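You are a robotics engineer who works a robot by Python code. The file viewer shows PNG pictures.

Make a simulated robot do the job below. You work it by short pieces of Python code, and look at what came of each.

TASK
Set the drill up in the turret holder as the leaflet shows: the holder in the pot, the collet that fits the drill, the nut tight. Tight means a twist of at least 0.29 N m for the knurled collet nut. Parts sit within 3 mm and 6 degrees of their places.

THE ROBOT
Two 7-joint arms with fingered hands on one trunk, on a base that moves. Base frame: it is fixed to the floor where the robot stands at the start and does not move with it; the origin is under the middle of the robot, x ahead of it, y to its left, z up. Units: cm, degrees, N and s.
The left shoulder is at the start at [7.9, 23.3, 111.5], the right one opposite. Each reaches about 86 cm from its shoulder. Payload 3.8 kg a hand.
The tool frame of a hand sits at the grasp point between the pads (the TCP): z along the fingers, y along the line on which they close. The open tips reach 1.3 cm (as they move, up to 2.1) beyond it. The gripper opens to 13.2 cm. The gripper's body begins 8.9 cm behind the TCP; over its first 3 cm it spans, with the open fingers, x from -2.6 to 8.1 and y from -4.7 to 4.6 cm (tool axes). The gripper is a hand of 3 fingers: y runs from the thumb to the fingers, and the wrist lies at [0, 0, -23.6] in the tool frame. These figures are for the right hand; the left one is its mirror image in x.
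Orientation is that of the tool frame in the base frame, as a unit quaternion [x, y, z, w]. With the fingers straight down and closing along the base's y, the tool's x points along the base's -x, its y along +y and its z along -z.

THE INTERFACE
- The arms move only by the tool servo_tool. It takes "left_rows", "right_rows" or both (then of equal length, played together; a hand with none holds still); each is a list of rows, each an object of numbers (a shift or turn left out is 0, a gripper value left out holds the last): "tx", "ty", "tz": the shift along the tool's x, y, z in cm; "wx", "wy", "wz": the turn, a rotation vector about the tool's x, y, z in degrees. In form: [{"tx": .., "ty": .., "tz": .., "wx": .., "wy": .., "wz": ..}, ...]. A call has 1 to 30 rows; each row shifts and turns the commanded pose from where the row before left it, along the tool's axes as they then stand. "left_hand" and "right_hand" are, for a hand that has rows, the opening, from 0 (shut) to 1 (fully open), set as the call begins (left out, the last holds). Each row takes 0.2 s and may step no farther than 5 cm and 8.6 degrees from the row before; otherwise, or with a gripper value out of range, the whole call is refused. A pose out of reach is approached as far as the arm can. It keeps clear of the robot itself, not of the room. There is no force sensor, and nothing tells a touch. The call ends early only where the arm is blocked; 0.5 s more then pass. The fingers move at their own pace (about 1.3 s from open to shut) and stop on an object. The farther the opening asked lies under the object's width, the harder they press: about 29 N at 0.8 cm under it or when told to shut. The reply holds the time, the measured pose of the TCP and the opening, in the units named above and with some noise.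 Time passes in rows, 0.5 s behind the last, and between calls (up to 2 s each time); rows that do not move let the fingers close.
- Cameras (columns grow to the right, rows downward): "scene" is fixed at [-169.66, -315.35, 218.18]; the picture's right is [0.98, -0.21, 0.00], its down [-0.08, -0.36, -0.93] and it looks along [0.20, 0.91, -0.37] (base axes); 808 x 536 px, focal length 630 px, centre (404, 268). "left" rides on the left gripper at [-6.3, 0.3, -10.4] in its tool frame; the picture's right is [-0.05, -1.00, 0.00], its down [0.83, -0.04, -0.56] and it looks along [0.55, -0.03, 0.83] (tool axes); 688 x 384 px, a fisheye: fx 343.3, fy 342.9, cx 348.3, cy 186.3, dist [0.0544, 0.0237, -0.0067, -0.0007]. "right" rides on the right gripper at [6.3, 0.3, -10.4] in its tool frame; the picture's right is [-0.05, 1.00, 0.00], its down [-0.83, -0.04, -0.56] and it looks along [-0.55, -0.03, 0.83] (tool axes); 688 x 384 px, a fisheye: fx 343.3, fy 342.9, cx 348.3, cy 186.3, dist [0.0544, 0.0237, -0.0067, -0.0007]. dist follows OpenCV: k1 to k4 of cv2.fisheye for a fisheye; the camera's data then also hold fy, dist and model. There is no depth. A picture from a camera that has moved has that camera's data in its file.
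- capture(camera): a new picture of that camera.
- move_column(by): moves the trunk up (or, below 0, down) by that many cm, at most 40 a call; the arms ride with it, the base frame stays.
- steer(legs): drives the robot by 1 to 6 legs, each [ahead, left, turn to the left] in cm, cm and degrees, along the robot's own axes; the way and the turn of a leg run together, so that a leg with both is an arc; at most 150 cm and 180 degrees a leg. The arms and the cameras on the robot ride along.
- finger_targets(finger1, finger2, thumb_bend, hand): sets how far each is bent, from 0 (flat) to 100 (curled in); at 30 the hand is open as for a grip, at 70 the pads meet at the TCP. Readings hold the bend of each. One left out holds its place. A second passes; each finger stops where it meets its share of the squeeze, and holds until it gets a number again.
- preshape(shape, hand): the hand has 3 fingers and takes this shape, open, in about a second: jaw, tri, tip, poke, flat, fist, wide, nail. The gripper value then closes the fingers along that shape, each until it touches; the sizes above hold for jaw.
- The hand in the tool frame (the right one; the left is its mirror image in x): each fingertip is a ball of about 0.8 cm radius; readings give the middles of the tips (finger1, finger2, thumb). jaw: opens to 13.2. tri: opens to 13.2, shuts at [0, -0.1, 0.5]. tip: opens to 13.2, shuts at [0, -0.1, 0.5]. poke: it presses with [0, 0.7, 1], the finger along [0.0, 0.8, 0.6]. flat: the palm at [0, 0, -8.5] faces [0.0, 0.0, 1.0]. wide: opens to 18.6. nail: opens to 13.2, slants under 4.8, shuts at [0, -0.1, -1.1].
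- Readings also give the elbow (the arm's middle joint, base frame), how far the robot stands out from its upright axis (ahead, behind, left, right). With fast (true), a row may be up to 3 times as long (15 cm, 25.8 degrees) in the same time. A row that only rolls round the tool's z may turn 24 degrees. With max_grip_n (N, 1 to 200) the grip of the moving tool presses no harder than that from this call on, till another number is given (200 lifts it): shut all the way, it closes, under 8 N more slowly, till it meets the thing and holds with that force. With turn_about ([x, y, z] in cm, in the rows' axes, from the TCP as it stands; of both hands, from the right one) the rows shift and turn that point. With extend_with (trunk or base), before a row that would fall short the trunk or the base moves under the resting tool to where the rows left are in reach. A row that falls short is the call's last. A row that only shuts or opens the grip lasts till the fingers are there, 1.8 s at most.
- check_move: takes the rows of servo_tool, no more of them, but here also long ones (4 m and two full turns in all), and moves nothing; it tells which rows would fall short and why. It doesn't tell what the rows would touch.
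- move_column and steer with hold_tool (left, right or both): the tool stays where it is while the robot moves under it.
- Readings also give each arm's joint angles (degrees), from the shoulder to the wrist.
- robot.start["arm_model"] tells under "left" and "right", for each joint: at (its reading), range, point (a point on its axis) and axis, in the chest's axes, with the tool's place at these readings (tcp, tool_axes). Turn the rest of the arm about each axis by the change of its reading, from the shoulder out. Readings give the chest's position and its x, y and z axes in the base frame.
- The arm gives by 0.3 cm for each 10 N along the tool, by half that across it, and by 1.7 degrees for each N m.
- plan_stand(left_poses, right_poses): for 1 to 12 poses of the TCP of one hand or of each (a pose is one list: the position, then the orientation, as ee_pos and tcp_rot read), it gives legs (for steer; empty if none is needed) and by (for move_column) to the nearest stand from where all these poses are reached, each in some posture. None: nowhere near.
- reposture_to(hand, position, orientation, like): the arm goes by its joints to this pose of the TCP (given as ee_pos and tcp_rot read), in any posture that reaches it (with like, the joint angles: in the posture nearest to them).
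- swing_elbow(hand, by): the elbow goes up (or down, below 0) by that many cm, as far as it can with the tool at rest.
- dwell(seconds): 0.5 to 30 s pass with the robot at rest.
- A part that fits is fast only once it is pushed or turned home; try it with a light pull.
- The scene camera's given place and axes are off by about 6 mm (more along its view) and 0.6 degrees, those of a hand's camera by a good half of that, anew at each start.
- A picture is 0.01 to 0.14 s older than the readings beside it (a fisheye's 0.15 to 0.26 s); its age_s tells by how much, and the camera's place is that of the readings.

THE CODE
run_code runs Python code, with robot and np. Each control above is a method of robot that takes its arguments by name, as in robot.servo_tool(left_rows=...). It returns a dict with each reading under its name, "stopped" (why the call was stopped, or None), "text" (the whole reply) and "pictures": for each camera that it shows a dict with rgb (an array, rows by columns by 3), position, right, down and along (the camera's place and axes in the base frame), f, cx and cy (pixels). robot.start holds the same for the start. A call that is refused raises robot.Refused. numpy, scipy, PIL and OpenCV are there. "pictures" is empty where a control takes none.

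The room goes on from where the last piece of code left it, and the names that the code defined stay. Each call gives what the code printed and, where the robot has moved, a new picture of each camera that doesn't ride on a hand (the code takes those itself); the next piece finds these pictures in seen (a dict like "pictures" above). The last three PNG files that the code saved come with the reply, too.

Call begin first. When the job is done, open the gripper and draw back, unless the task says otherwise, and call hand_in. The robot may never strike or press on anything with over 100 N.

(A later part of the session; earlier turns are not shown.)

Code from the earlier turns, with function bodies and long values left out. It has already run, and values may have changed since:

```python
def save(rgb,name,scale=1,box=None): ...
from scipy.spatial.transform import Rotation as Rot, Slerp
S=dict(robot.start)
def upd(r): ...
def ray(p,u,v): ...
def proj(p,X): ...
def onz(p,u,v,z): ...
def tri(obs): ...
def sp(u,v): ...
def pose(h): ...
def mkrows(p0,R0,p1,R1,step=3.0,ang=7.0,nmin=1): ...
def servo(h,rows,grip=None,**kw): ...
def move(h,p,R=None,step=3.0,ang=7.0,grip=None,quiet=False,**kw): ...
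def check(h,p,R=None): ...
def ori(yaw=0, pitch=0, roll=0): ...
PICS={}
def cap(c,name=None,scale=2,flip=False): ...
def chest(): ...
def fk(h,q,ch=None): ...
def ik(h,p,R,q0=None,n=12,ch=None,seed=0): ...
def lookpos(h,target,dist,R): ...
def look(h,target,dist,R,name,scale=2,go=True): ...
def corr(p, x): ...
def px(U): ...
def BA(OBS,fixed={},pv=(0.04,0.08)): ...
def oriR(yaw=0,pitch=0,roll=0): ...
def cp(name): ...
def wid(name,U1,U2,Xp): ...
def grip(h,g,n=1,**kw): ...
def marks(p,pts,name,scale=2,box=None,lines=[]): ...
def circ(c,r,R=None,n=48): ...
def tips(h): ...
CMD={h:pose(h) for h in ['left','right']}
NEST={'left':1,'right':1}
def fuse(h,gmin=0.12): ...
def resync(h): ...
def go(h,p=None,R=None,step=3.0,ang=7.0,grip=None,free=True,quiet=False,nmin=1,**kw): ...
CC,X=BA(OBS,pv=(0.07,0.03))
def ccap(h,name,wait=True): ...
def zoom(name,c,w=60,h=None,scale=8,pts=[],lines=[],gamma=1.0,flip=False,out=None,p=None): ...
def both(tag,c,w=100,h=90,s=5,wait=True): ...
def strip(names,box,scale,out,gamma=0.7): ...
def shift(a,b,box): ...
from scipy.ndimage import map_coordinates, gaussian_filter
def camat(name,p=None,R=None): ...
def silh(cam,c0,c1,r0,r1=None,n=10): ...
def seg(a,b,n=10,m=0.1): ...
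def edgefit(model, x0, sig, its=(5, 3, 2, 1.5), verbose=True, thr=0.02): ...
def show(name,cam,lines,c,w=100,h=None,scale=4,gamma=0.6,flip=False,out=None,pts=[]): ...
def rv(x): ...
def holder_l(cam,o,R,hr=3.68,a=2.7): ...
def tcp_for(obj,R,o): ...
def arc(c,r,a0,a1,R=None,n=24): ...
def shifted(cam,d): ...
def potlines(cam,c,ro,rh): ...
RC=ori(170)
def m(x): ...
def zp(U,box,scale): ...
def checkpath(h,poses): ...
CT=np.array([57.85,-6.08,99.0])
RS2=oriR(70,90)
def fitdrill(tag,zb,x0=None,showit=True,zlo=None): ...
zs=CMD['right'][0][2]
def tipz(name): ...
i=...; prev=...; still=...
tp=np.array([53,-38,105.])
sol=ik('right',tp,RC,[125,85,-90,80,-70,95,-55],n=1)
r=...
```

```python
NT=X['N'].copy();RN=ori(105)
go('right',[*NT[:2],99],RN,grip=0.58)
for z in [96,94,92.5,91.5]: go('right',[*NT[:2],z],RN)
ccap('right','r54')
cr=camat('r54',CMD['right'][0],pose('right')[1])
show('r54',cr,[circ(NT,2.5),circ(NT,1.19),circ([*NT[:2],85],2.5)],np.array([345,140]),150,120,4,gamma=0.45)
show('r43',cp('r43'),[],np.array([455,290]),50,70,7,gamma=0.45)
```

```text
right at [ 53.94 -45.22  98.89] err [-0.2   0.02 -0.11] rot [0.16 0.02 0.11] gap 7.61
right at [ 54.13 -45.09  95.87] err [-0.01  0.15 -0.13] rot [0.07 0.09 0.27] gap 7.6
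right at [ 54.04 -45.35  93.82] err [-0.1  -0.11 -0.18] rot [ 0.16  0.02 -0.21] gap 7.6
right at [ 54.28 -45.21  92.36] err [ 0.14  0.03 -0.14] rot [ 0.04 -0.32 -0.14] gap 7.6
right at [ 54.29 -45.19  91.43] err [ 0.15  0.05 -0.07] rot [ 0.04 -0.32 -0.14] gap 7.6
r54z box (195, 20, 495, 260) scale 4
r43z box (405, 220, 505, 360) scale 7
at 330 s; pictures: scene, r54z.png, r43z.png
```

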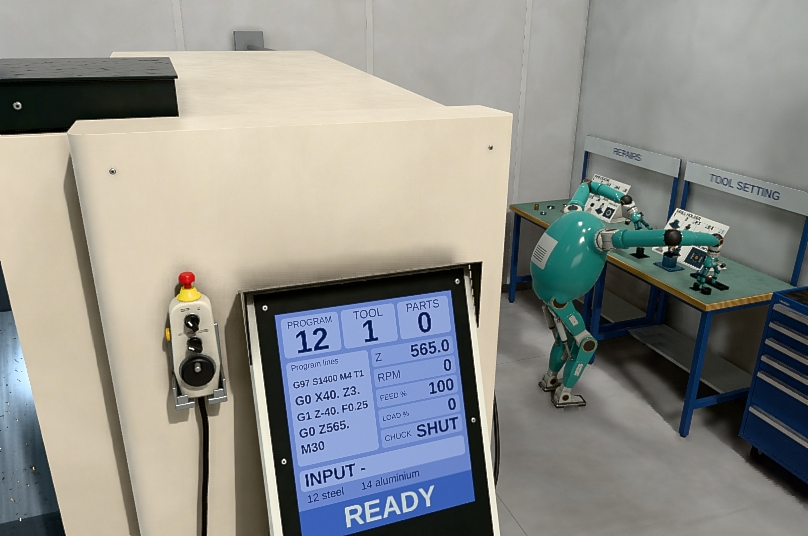

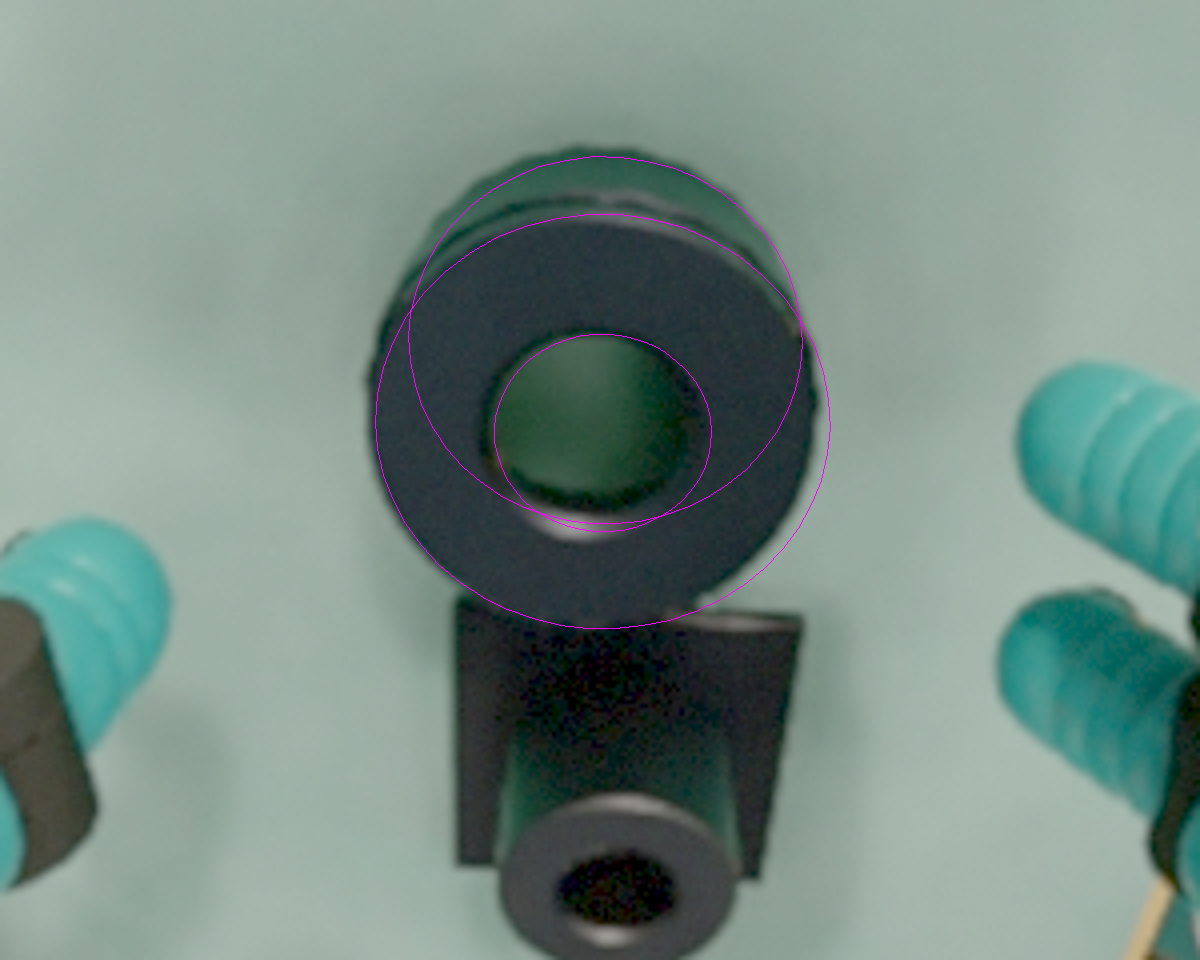

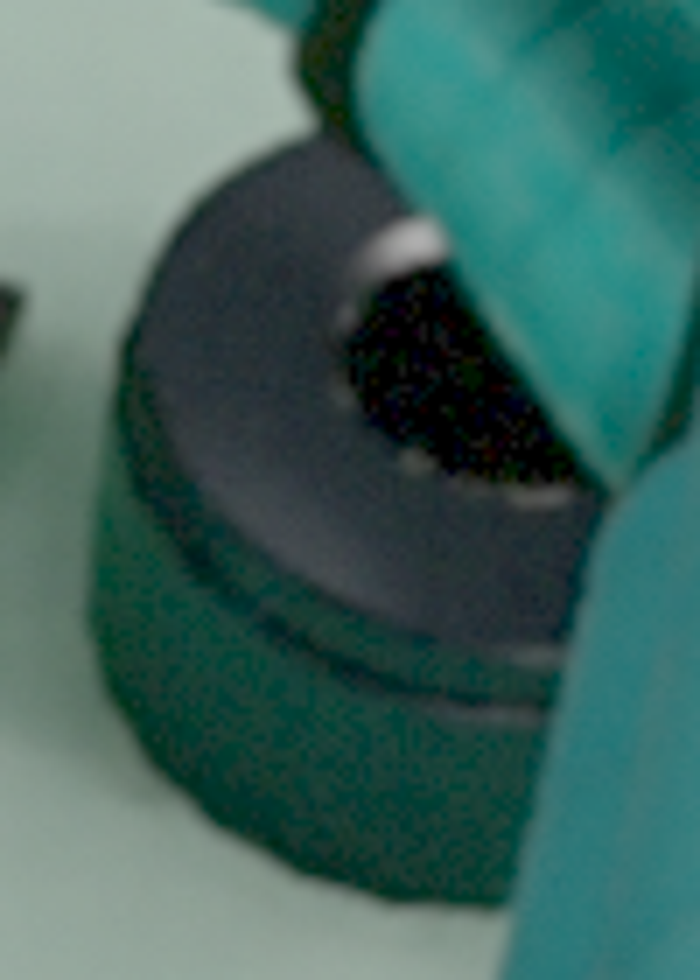

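```python
pt=np.array([*NT[:2],87.35])+RN.apply([0.02,-0.17,0])
go('right',[*pt[:2],89],RN,step=1);go('right',pt,RN,step=0.6)
ccap('right','r55a')
grip('right',0.42)
grip('right',0.0,n=5,max_grip_n=16)
ccap('right','r55')
go('right',CMD['right'][0]+[0,0,1.5],step=0.3,free=False)
ccap('right','r56');print(S['right_fingertips'])
strip(['r55a','r55','r56'],(230,70,460,280),2,'rs',0.5)
```

```text
right at [ 54.39 -45.36  88.98] err [ 0.09 -0.14 -0.02] rot [-0.05 -0.25 -0.14] gap 7.6
right at [ 54.52 -45.42  87.49] err [ 0.22 -0.2   0.14] rot [-0.05 -0.25 -0.14] gap 7.6
right 0.42 gap 5.33 tips [[1.23, 3.45, 0.46], [-1.21, 3.41, 0.46], [-0.05, -3.42, 0.37]] bend [54.0, 54.0, 54.0] pos [54.52, -45.42, 87.49]
right 0.0 gap 4.4 tips [[1.15, 3.08, 0.55], [-1.15, 3.09, 0.52], [-0.01, -3.01, 0.39]] bend [57.0, 56.0, 57.0] pos [54.52, -45.42, 87.47]
right at [ 54.33 -45.23  88.83] err [-0.    0.01 -0.04] rot [-0.04 -0.22 -0.12] gap 4.37
[[1.15, 3.08, 0.55], [-1.15, 3.09, 0.52], [-0.01, -3.01, 0.39]]
at 337 s; pictures: scene, rs.png
```

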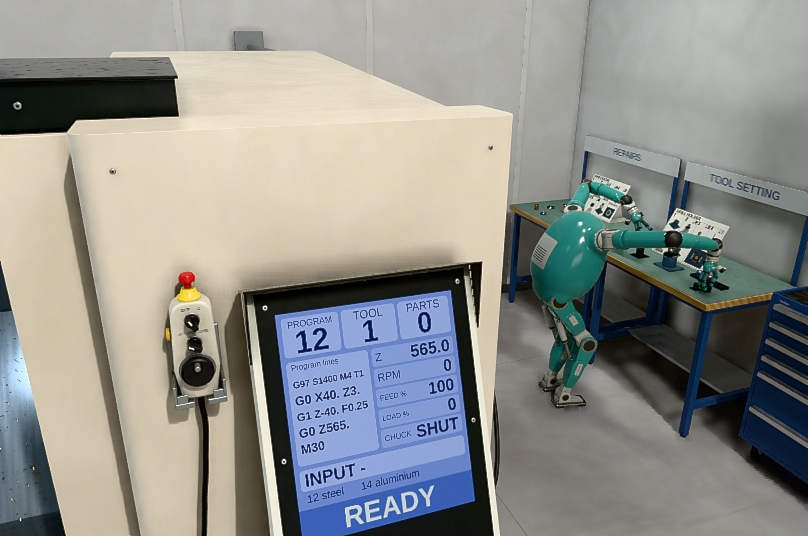

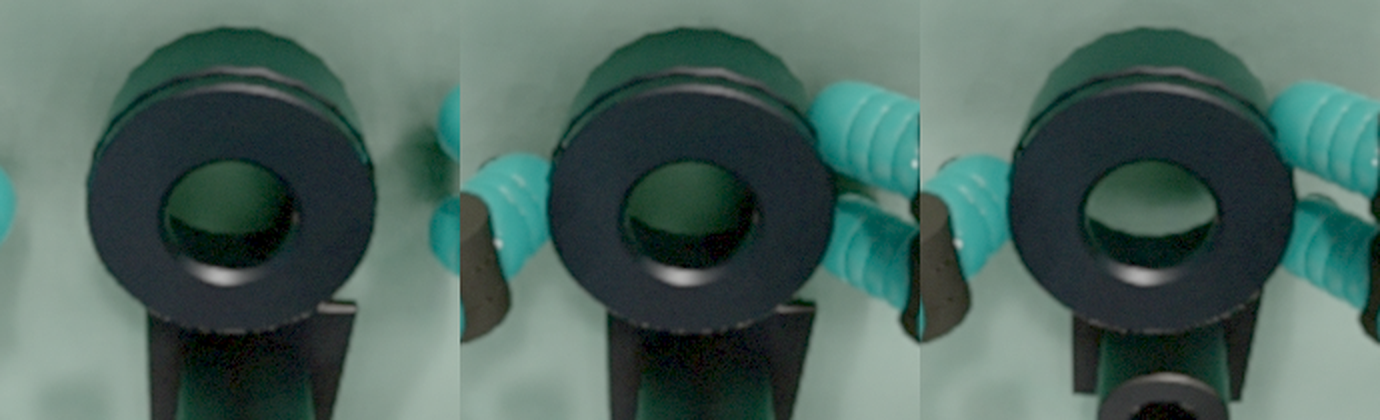

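```python
RN2=ori(215)
checkpath('right',[([54,-43,100],RN),([56,-22,112.5],RN2),([57.85,-6.08,112.5],RN2),([57.85,-6.08,99.5],RN2)])
go('right',[54,-43,100],RN,step=1.5)
go('right',[56,-22,112.5],RN2,step=2,ang=6)
go('right',[57.85,-6.08,112.5],RN2,step=1.5)
go('right',[57.85,-6.08,111.8]);go('right',[57.85,-6.08,111.2])
print(S['right_joint angles'])
ccap('right','r57');ccap('left','l57',False)
cr=camat('r57',CMD['right'][0],pose('right')[1]);cl=camat('l57',CMD['left'][0],pose('left')[1])
show('r57',cr,[circ(CT,1.38)],np.array([345,140]),120,130,4,gamma=0.55)
show('l57',cl,[circ(CT,1.38)],CT+[0,0,7],100,140,3.8,flip=True)
```

```text
10 every row is in reach
right fingertips at the last pose, as now bent (base frame): [[60.5, -7.9, 99.0], [58.6, -9.3, 99.0], [56.1, -3.7, 99.1]]
right at [ 54.07 -42.79 100.05] err [0.07 0.21 0.05] rot [-0.05 -0.25 -0.14] gap 4.37
right at [ 56.21 -21.97 112.58] err [0.21 0.03 0.08] rot [ 0.03 -0.11  0.28] gap 4.32
right at [ 57.86  -5.88 112.65] err [0.01 0.2  0.15] rot [ 0.03 -0.11  0.17] gap 4.32
right at [ 57.99  -6.13 111.94] err [ 0.14 -0.05  0.14] rot [ 0.03 -0.1   0.15] gap 4.32
right at [ 57.92  -6.13 111.24] err [ 0.07 -0.05  0.04] rot [ 0.03 -0.08  0.13] gap 4.32
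[139.2, 39.5, -86.2, 55.2, -65.3, 103.4, -77.8]
r57z box (225, 10, 465, 270) scale 4
l57z box (240, 133, 440, 413) scale 3.8
at 348 s; pictures: scene, r57z.png, l57z.png
```

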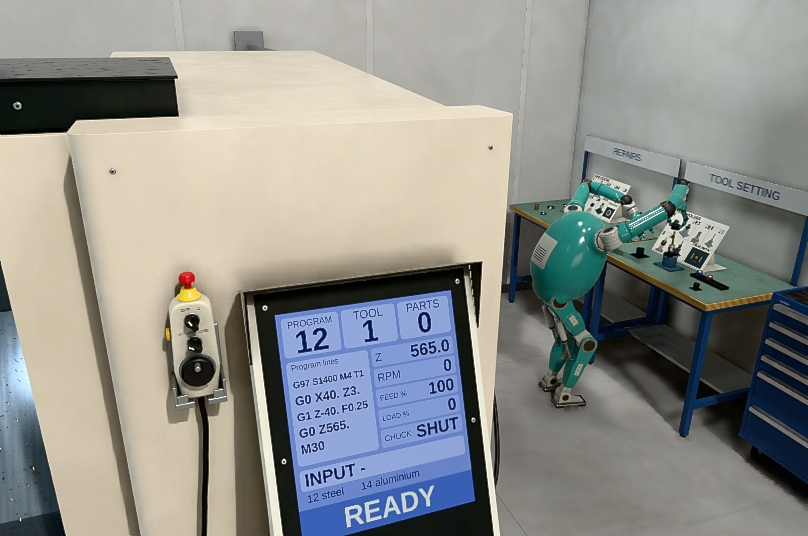

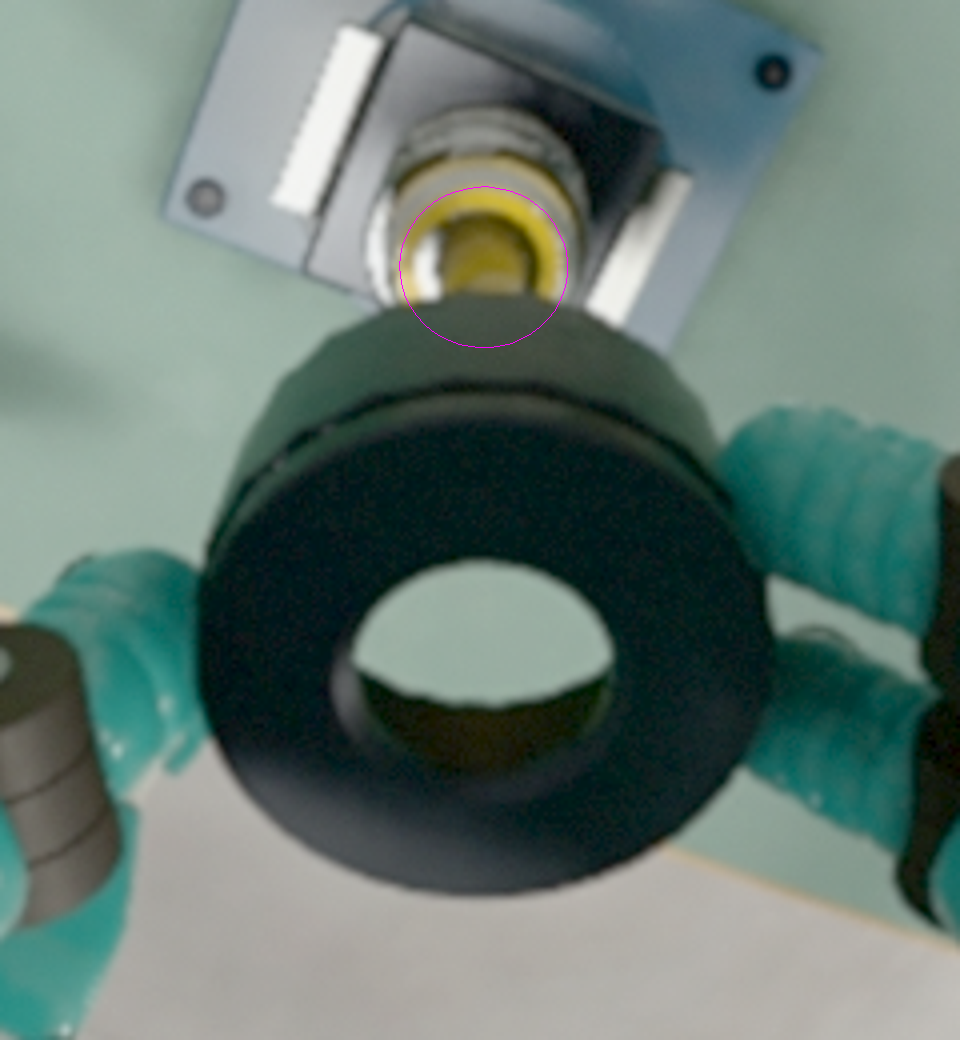

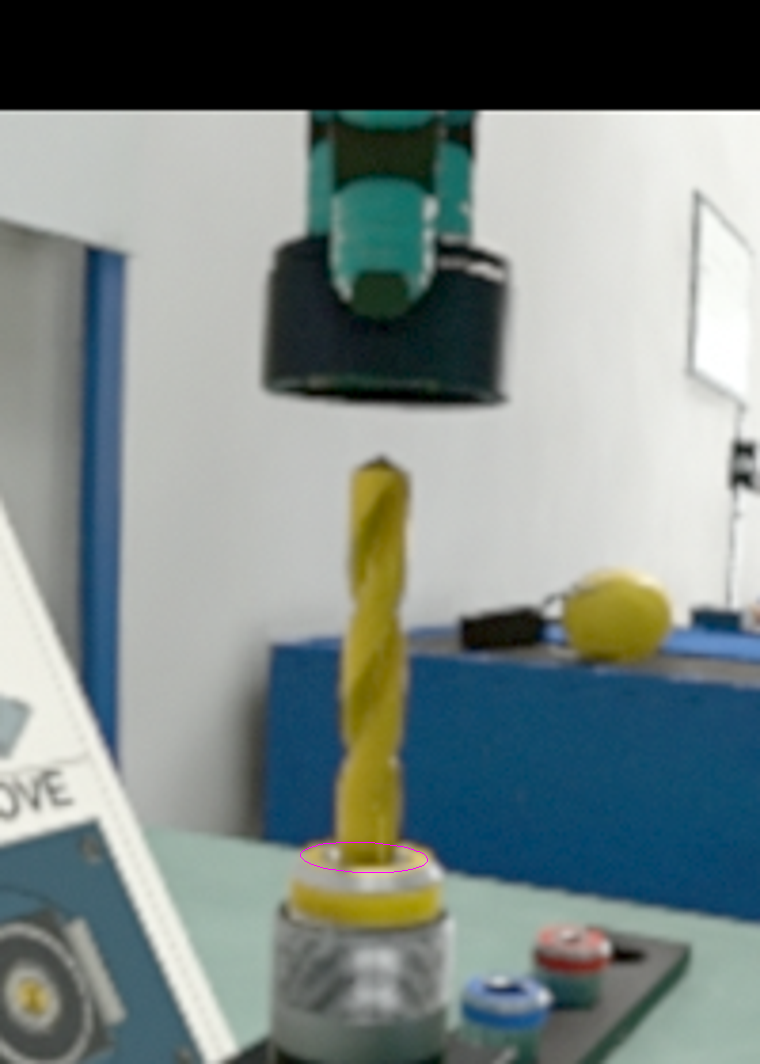

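```python
go('right',[57.85,-6.08,109.2],step=0.5)
go('right',[57.85,-6.08,107.5],step=0.4)
ccap('right','r58');print(shift('r57','r58',(285,110,400,150)))
go('right',[57.85,-6.08,104.5],step=0.6)
go('right',[57.85,-6.08,102.2],step=0.6)
ccap('right','r59');ccap('left','l59',False)
cr=camat('r59',CMD['right'][0],pose('right')[1]);cl=camat('l59',CMD['left'][0],pose('left')[1])
show('r58',cp('r58'),[],np.array([345,140]),120,130,3,gamma=0.55)
show('r59',cr,[circ(CT,1.38)],np.array([345,170]),150,170,3,gamma=0.55)
show('l59',cl,[circ(CT,1.38)],CT+[0,0,5],100,140,3.8,flip=True)
```

```text
right at [ 57.93  -6.28 109.26] err [ 0.08 -0.2   0.06] rot [ 0.02 -0.07  0.11] gap 4.32
right at [ 57.75  -6.15 107.44] err [-0.1  -0.07 -0.06] rot [ 0.02 -0.07  0.1 ] gap 4.32
(array([0.68, 0.35]), np.float32(1.0064315), np.float32(1.0128528))
right at [ 57.95  -6.02 104.36] err [ 0.1   0.06 -0.14] rot [ 0.02 -0.06  0.09] gap 4.32
right at [ 57.78  -5.89 102.2 ] err [-0.07  0.19  0.  ] rot [ 0.05 -0.16  0.08] gap 4.32
r58z box (225, 10, 465, 270) scale 3
r59z box (195, 0, 495, 340) scale 3
l59z box (241, 108, 441, 388) scale 3.8
at 354 s; pictures: scene, r58z.png, r59z.png, l59z.png
```

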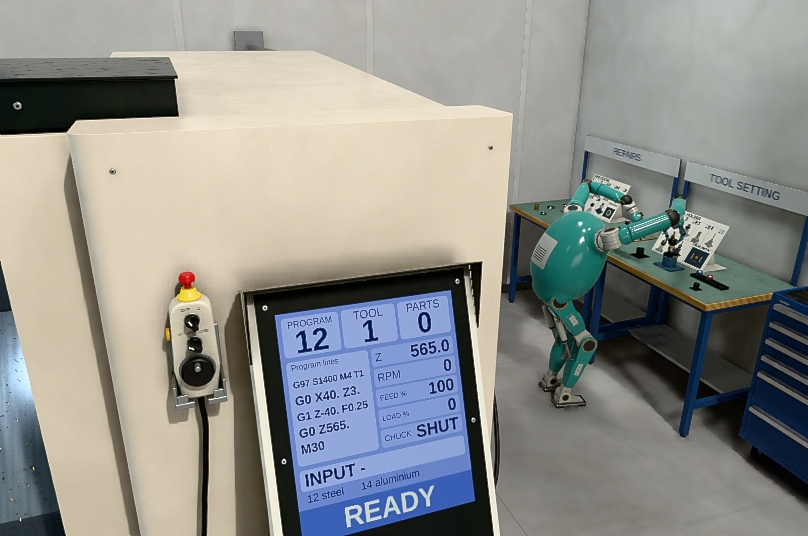

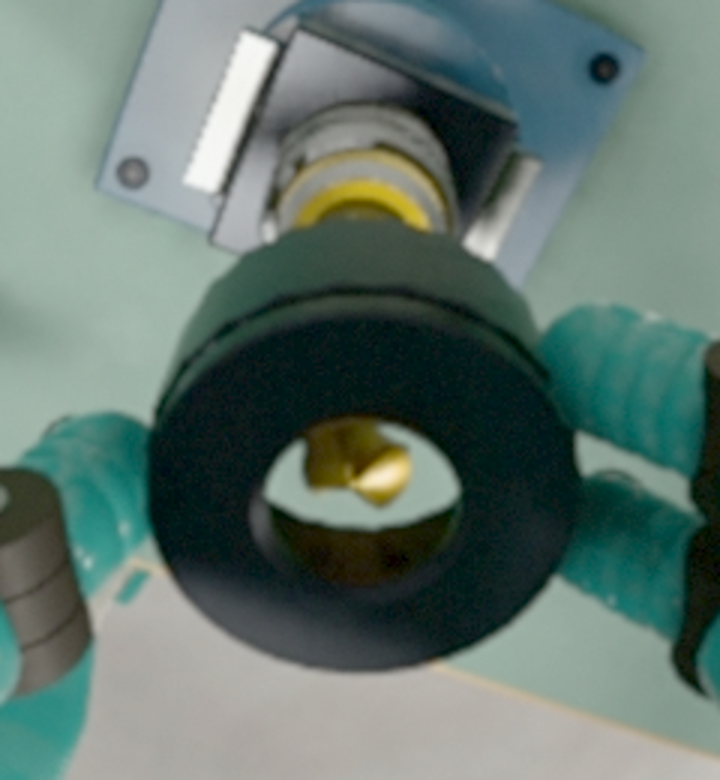

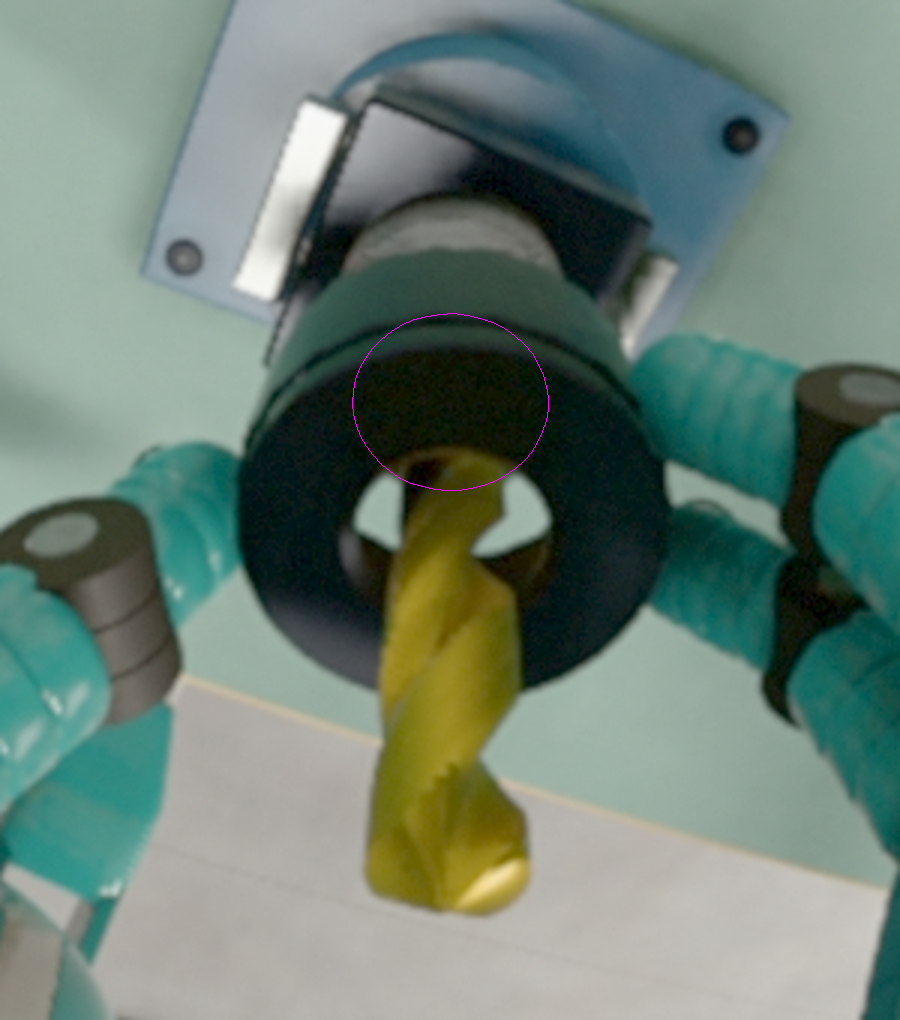

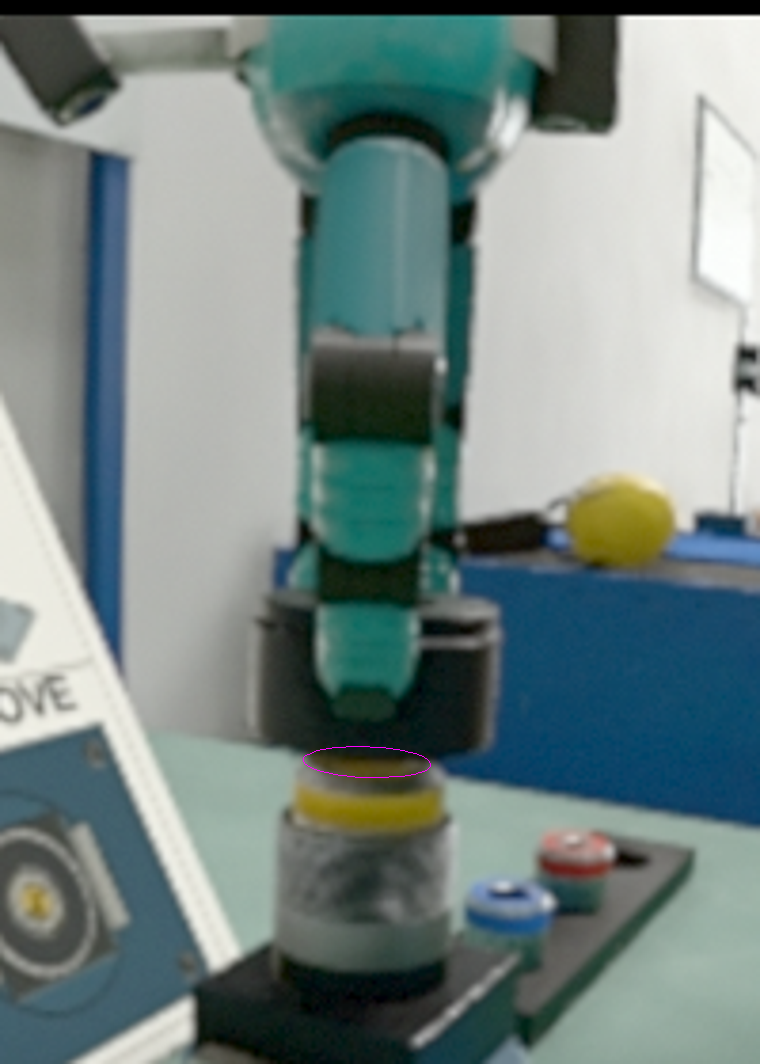

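```python
def yawnow(R=None):
    R=R or pose('right')[1];v=R.apply([-1,0,0]);return np.degrees(np.arctan2(v[1],v[0]))
def spin(deg,dz=0,rate=12,about=None,grip=None,**kw):
    # positive = clockwise from above (tighten); dz positive = down
    n=int(np.ceil(abs(deg)/rate));p,R=CMD['right']
    rows=[dict(wz=deg/n,tz=dz/n) if dz else dict(wz=deg/n) for i in range(n)]
    if about is not None: kw['turn_about']=[float(v) for v in about]
    r=servo('right',rows,grip,**kw)
    R1=R*Rot.from_euler('z',deg,degrees=True);a=np.zeros(3) if about is None else np.array(about,float)
    CMD['right']=(p+R.apply(a)-R1.apply(a)+R.apply([0,0,dz]),R1)
    pm,Rm=pose('right')
    print('spin',deg,'yaw',round(yawnow(),1),'z',pm[2],'err',pm-CMD['right'][0],'rot',np.degrees((Rm*R1.inv()).as_rotvec()),'j7',S['right_joint angles'][6],'gap',S['right_finger_gap'],'bend',S['right_bend'])
    extra=[l for l in r['text'].split('\n') if l.split(':')[0] not in r and 'allow a turn' not in l]
    if extra: print('TEXT',extra)
    return r
def fitnut(tag,zb):
    cl=camat('l'+tag,CMD['left'][0],pose('left')[1]);lat=np.array([np.cos(np.radians(35)),np.sin(np.radians(35)),0])
    def m(x):
        c2=shifted(cl,x[3:6]);c=lambda z:np.array([*CT[:2],z])+lat*(x[0]+np.radians(x[1])*(z-zb))
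        return [(c2,L) for L in silh(c2,c(zb+0.15),c(zb+0.95),x[2],n=8)+silh(c2,CT-[0,0,2.6],CT-[0,0,4],1.93,n=10)]+[(c2,arc(CT-[0,0,4.25],1.93,80,170))]
    x=edgefit(m,[0,0,2.55,0,0,0],[.4,.5,.1,.12,.12,.12],its=(3,2,1.5),verbose=False);print(tag,'nut lateral(35deg)',x[0].round(3),'r',x[2].round(2),x[3:])
    return x,[L for c,L in m(x)],shifted(cl,x[3:6])
x,L,c=fitnut('59',99.75)
spin(-82)
ccap('right','r60');ccap('left','l60',False)
x,L,c=fitnut('60',99.75)
show('l60',c,L,CT+[0,0,5],100,140,3.8,flip=True)
show('r60',cp('r60'),[],np.array([345,170]),150,170,3,gamma=0.55)
```

```text
59 nut lateral(35deg) -0.047 r 2.45 [-0.05  0.07 -0.1 ]
spin -82 yaw -62.7 z 102.33 err [ 0.09 -0.14  0.13] rot [-0.24 -0.06  0.23] j7 -152.9 gap 4.32 bend [57.0, 56.0, 57.0]
60 nut lateral(35deg) -0.005 r 2.57 [-0.03  0.03 -0.11]
l60z box (241, 109, 441, 389) scale 3.8
r60z box (195, 0, 495, 340) scale 3
at 356 s; pictures: scene, l60z.png, r60z.png
```

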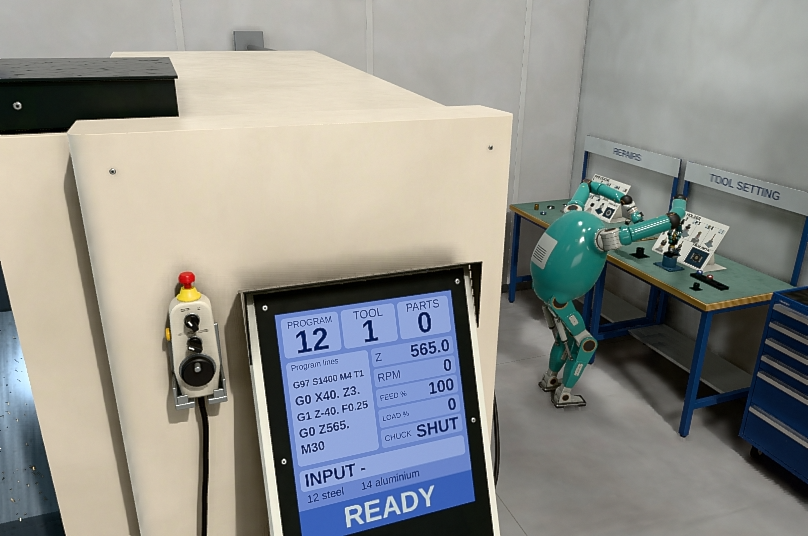

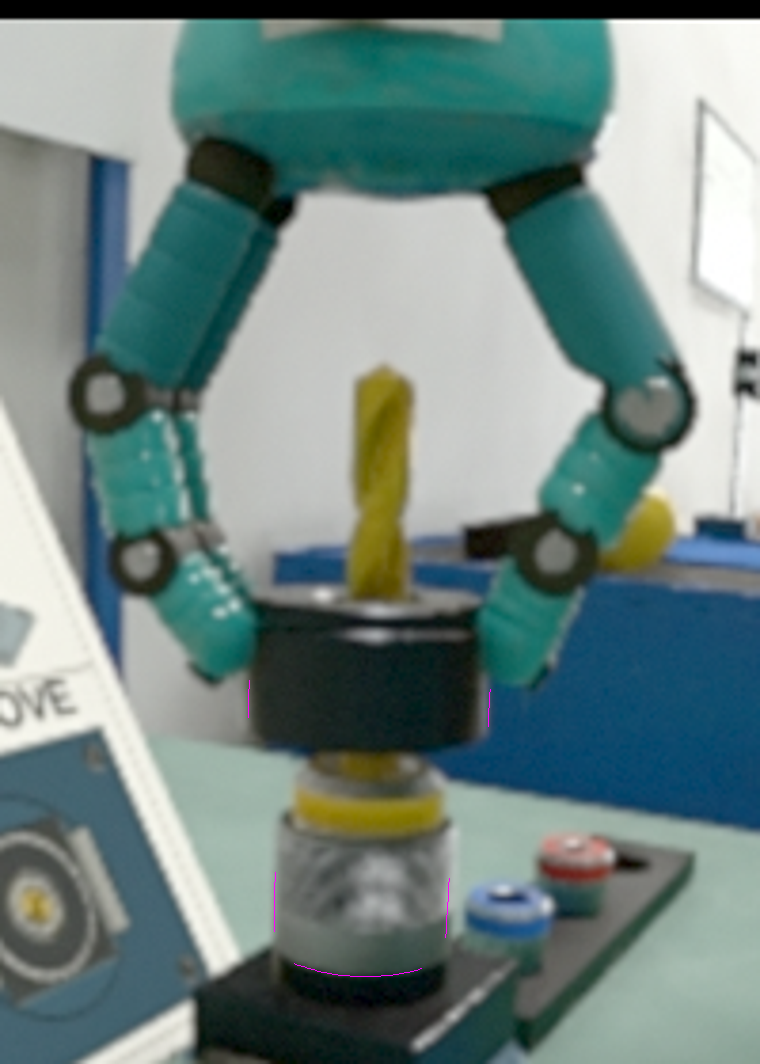

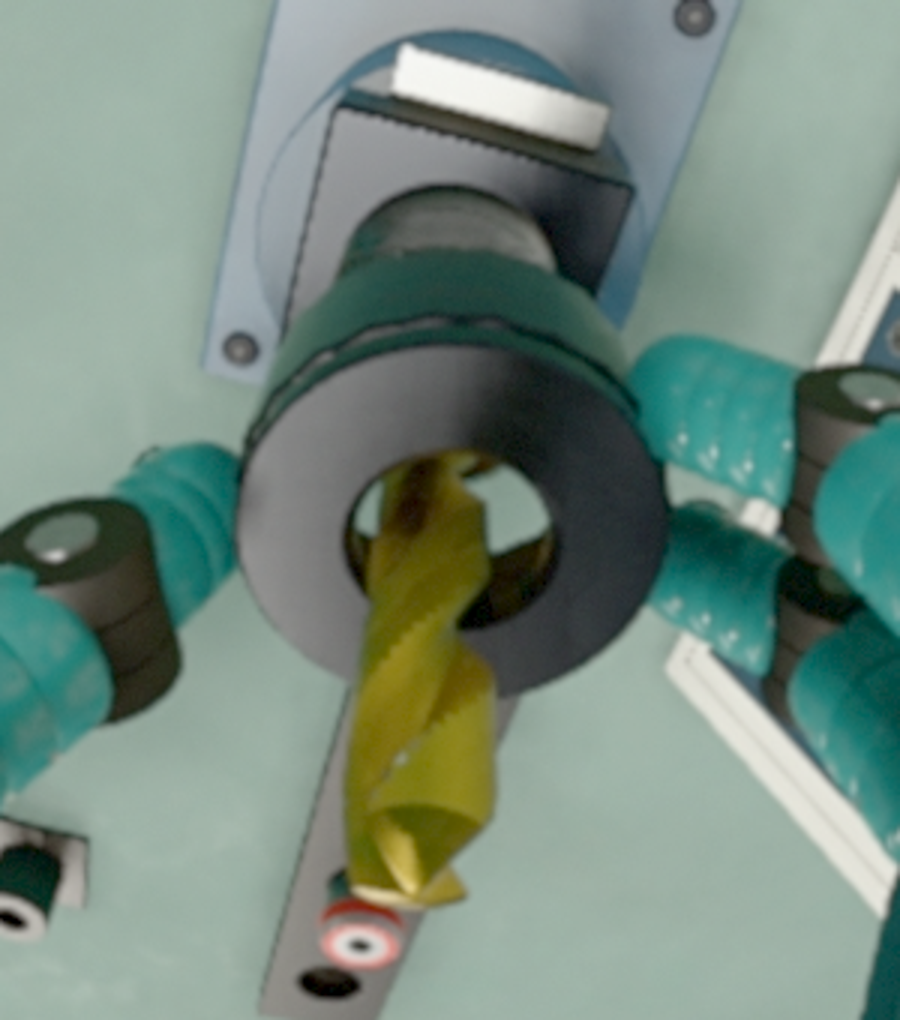

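```python
for tag in ['57','60']:
    crt=camat('r'+tag)
    def m(x):
        o=x[:3];R=rv([x[3],x[4],0])
        return [(crt,arc(o,2.42,105,170,R)),(crt,arc(o,2.42,200,255,R)),(crt,arc(o+R.apply([0,0,2.6]),2.53,-50,50,R)),(crt,arc(o+R.apply([0,0,0.5]),2.53,-55,55,R)),(crt,arc(o+R.apply([0,0,0.1]),x[5],-80,-30,R)),(crt,arc(o+R.apply([0,0,0.1]),x[5],30,80,R))]
    xn=edgefit(m,[0,0.1,-0.3,0,0,1.15],[.3,.3,.1,3,3,.1],its=(4,3,2,1.5))
    show('r'+tag,crt,[L for c,L in m(xn)],np.array([345,160]),100,100,4,gamma=0.5)
# hand over the holder: pot screws in r59, r60
for tag,obs,R in [('59',dict(A=(184,257),B=(741,135)),RN2),('60',dict(A=(240,348)),None)]:
    c=camat('r'+tag,CMD['right'][0],PICS['r'+tag]['tcp'][1])
    print(tag,{k:((proj(c,X[k])+.5-[195,0])*3).round(0) for k in 'ABCD'})
show('l60',cp('l60'),[],CT+[0,0,1],50,50,10,flip=True)
```

```text
fit [-0.02  0.07 -0.37  0.46  1.55  1.11] sd [0.01 0.   0.01 0.16 0.15 0.  ] rms px 0.22 n 144
r57z box (245, 60, 445, 260) scale 4
fit [ 0.    0.07 -0.44  0.9   2.53  1.11] sd [0.01 0.   0.01 0.18 0.18 0.  ] rms px 0.31 n 129
r60z box (245, 60, 445, 260) scale 4
59 {'A': array([300., -65.]), 'B': array([741., 134.]), 'C': array([184., 258.]), 'D': array([585., 418.])}
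60 {'A': array([697.,  16.]), 'B': array([549., 429.]), 'C': array([341., -89.]), 'D': array([242., 353.])}
l60z box (293, 149, 393, 249) scale 10
at 356 s; pictures: r57z.png, r60z.png, l60z.png
```

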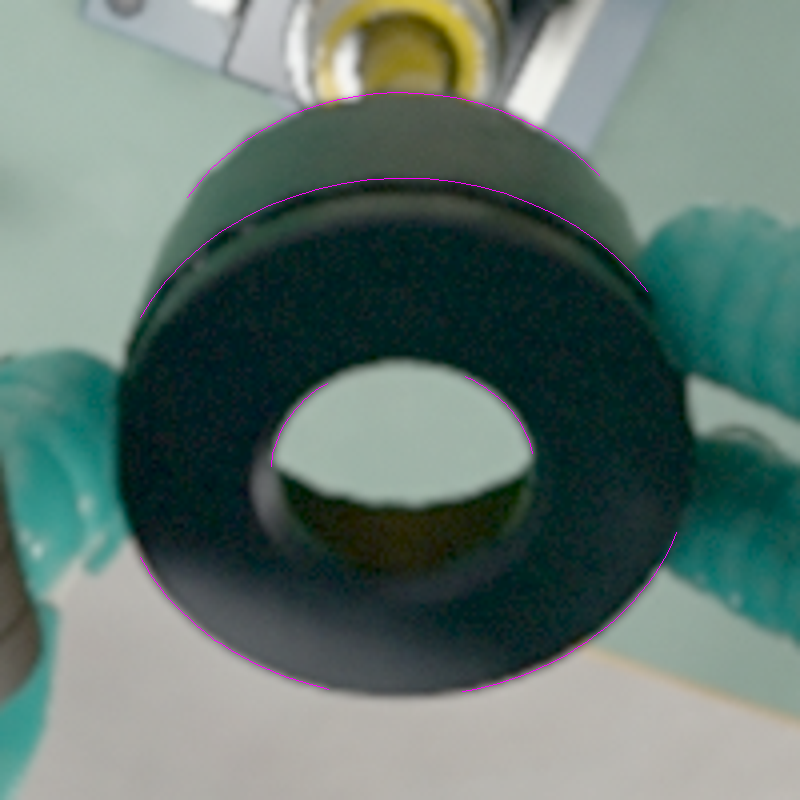

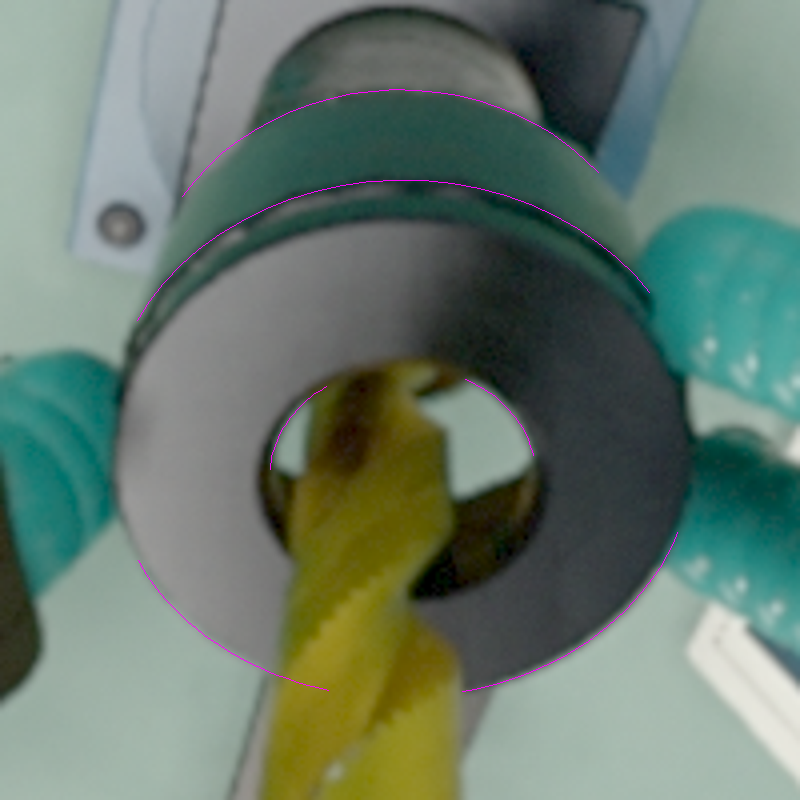

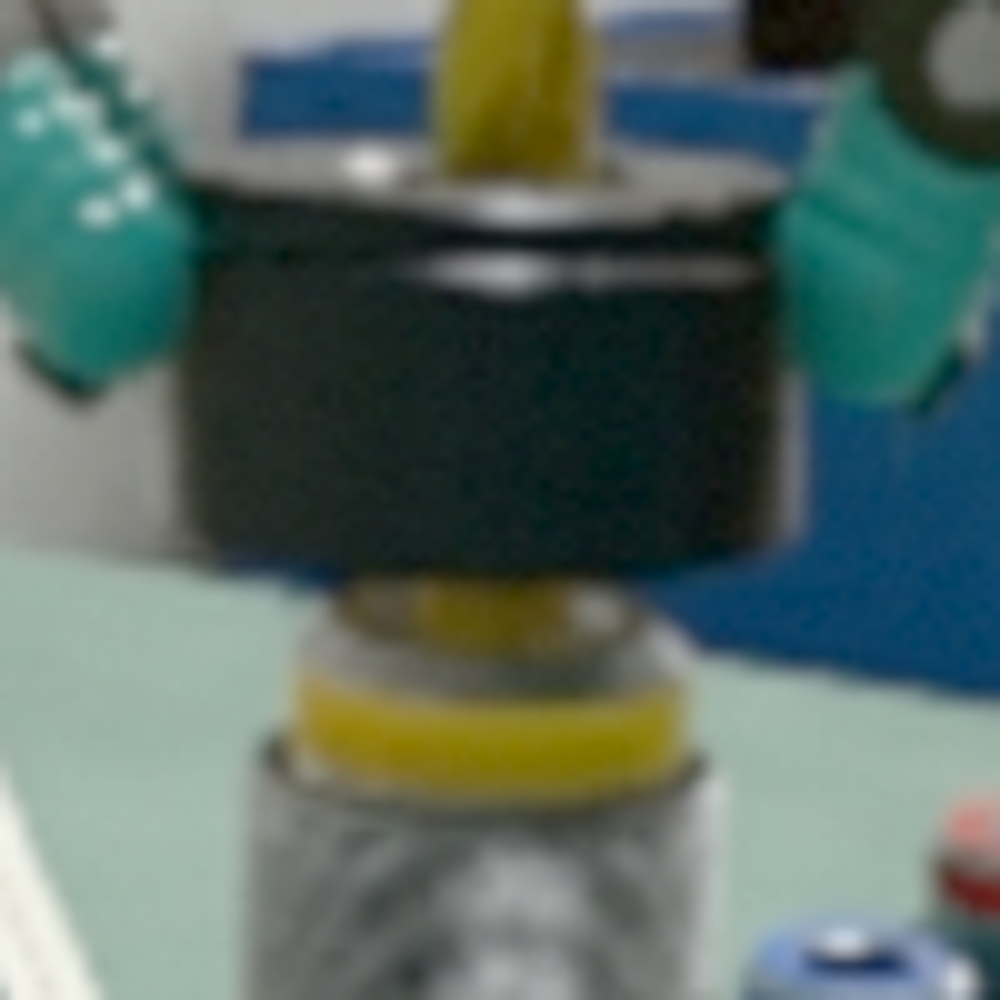

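```python
NO=np.array([0.02,0.07,0]);AX=np.array([57.85,-6.08])
p,R=CMD['right'];xy=AX-R.apply(NO)[:2]
go('right',[*xy,100.9],step=0.3,free=False)
def nutbottom(name):
    c=camat(name,CMD['left'][0],pose('left')[1]);im=np.asarray(c['rgb']).astype(float).mean(2)
    # near bottom edge of the nut, seen against the nose
    d=c['position'][:2]-AX;d/=np.linalg.norm(d);zs=np.arange(95.3,99.8,0.01);lat=np.array([-d[1],d[0]])
    v=np.mean([map_coordinates(im,proj(c,np.c_[np.tile(AX+2.53*(d*np.cos(a)+lat*np.sin(a)),(len(zs),1)),zs])[:,::-1].T,order=3) for a in np.linspace(-.3,.3,9)],0)
    g=v[:-16]-v[16:];k=g.argmax();return round(zs[k+8],2)
for i in range(7):
    go('right',CMD['right'][0]+[0,0,-0.25],step=0.1,free=False)
    ccap('right','r61_%d'%i);ccap('left','l61_%d'%i,False)
    print(round(CMD['right'][0][2],2),'nut bottom',nutbottom('l61_%d'%i),shift('r60','r61_%d'%i,(285,120,400,145))[0])
    if S['right_ee_pos'][2]-CMD['right'][0][2]>0.3: break
show('l61_%d'%i,cp('l61_%d'%i),[],CT+[0,0,3],90,110,4.5,flip=True)
show('r61_%d'%i,cp('r61_%d'%i),[],np.array([345,170]),150,170,3,gamma=0.55)
```

```text
right at [ 57.75  -6.23 101.02] err [-0.05 -0.1   0.12] rot [-0.24 -0.06 -0.03] gap 4.32
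right at [ 57.81  -6.23 100.72] err [ 0.01 -0.1   0.07] rot [-0.24 -0.06 -0.03] gap 4.32
100.65 nut bottom 96.2 [-0.18  0.14]
right at [ 57.78  -6.2  100.45] err [-0.02 -0.07  0.05] rot [-0.24 -0.06 -0.03] gap 4.32
100.4 nut bottom 96.24 [-0.46  0.11]
right at [ 57.7   -6.11 100.25] err [-0.1   0.02  0.1 ] rot [-0.24 -0.06 -0.03] gap 4.32
100.15 nut bottom 96.18 [-0.26  0.08]
right at [57.66 -6.16 99.93] err [-0.14 -0.03  0.03] rot [-0.24 -0.06 -0.03] gap 4.32
99.9 nut bottom 96.22 [0.23 0.59]
right at [57.73 -6.2  99.81] err [-0.07 -0.07  0.16] rot [-0.24 -0.06 -0.03] gap 4.34
99.65 nut bottom 99.66 [-0.49 -0.42]
right at [57.74 -6.2  99.79] err [-0.06 -0.07  0.39] rot [-0.14 -0.12 -0.03] gap 4.34
99.4 nut bottom 99.66 [-0.27 -1.1 ]
l61_5z box (253, 113, 433, 333) scale 4.5
r61_5z box (195, 0, 495, 340) scale 3
at 366 s; pictures: scene, l61_5z.png, r61_5z.png
```

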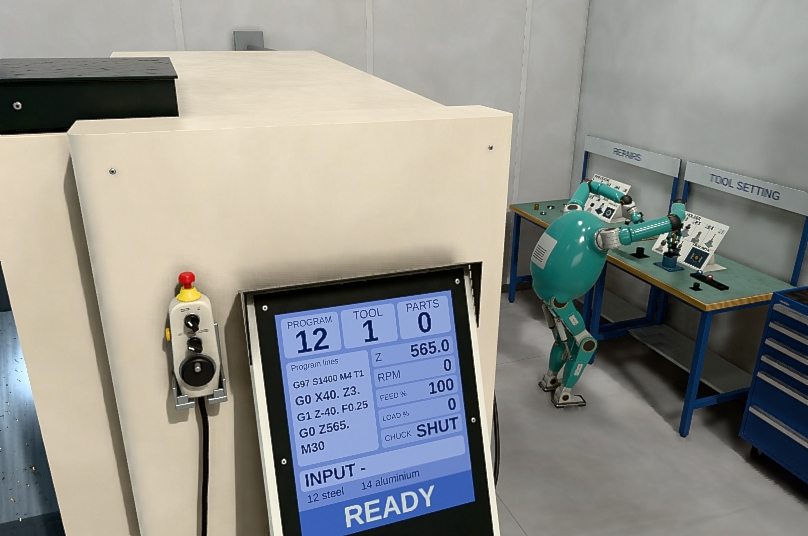

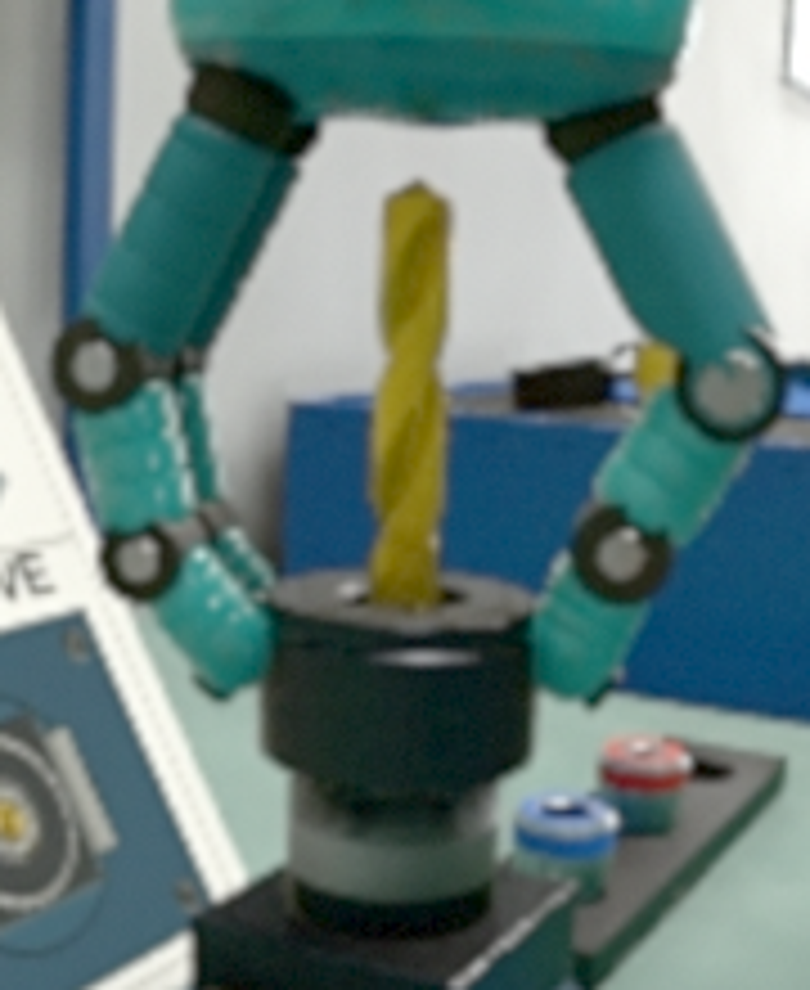

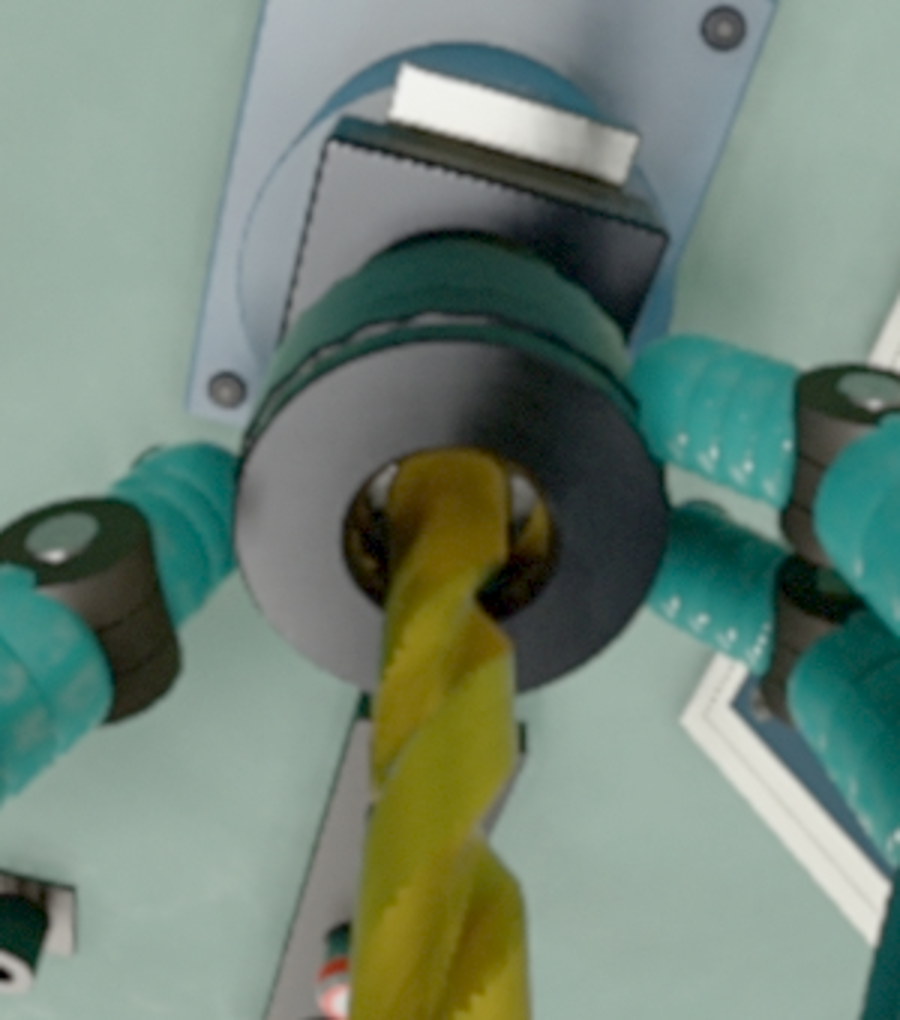

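```python
go('right',CMD['right'][0]+[0,0,0.15],step=0.1,free=False)
for i in range(5):
    spin(30,0.012,rate=7.5,about=NO)
    ccap('right','r62_%d'%i);ccap('left','l62_%d'%i,False)
    er=np.degrees((pose('right')[1]*CMD['right'][1].inv()).as_rotvec())
    if abs(er[2])>1.0 or np.linalg.norm(er[:2])>1.0: break
def stripf(names,box,scale,out,gamma=0.6):
    ims=[255*(np.asarray(PICS[n]['rgb'])[box[1]:box[3],box[0]:box[2]][::-1,::-1]/255.)**gamma for n in names]
    save(np.hstack(ims),out+'.png',scale)
stripf(['l61_5']+['l62_%d'%k for k in (1,i)],(295,100,395,230),4.5,'ls')
show('r62_%d'%i,cp('r62_%d'%i),[],np.array([345,170]),150,170,3,gamma=0.55)
```

```text
right at [57.73 -6.2  99.8 ] err [-0.07 -0.07  0.25] rot [-0.14 -0.12 -0.03] gap 4.34
spin 30 yaw -93.2 z 99.68 err [-0.1   0.26  0.14] rot [-0.19 -0.24 -0.26] j7 -121.6 gap 4.34 bend [57.0, 56.0, 57.0]
spin 30 yaw -122.8 z 99.62 err [0.04 0.13 0.09] rot [-0.17 -0.13  0.13] j7 -92.5 gap 4.34 bend [57.0, 56.0, 57.0]
spin 30 yaw -153.1 z 99.71 err [0.17 0.01 0.2 ] rot [ 0.09  0.1  -0.16] j7 -63.1 gap 4.3 bend [57.0, 56.0, 57.0]
spin 30 yaw 177.1 z 99.58 err [0.18 0.02 0.08] rot [ 0.08 -0.15  0.04] j7 -33.7 gap 4.3 bend [57.0, 56.0, 57.0]
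spin 30 yaw 146.9 z 99.66 err [ 0.15 -0.13  0.17] rot [ 0.04  0.3  -0.2 ] j7 -4.8 gap 4.3 bend [57.0, 56.0, 57.0]
r62_4z box (195, 0, 495, 340) scale 3
at 375 s; pictures: scene, ls.png, r62_4z.png
```

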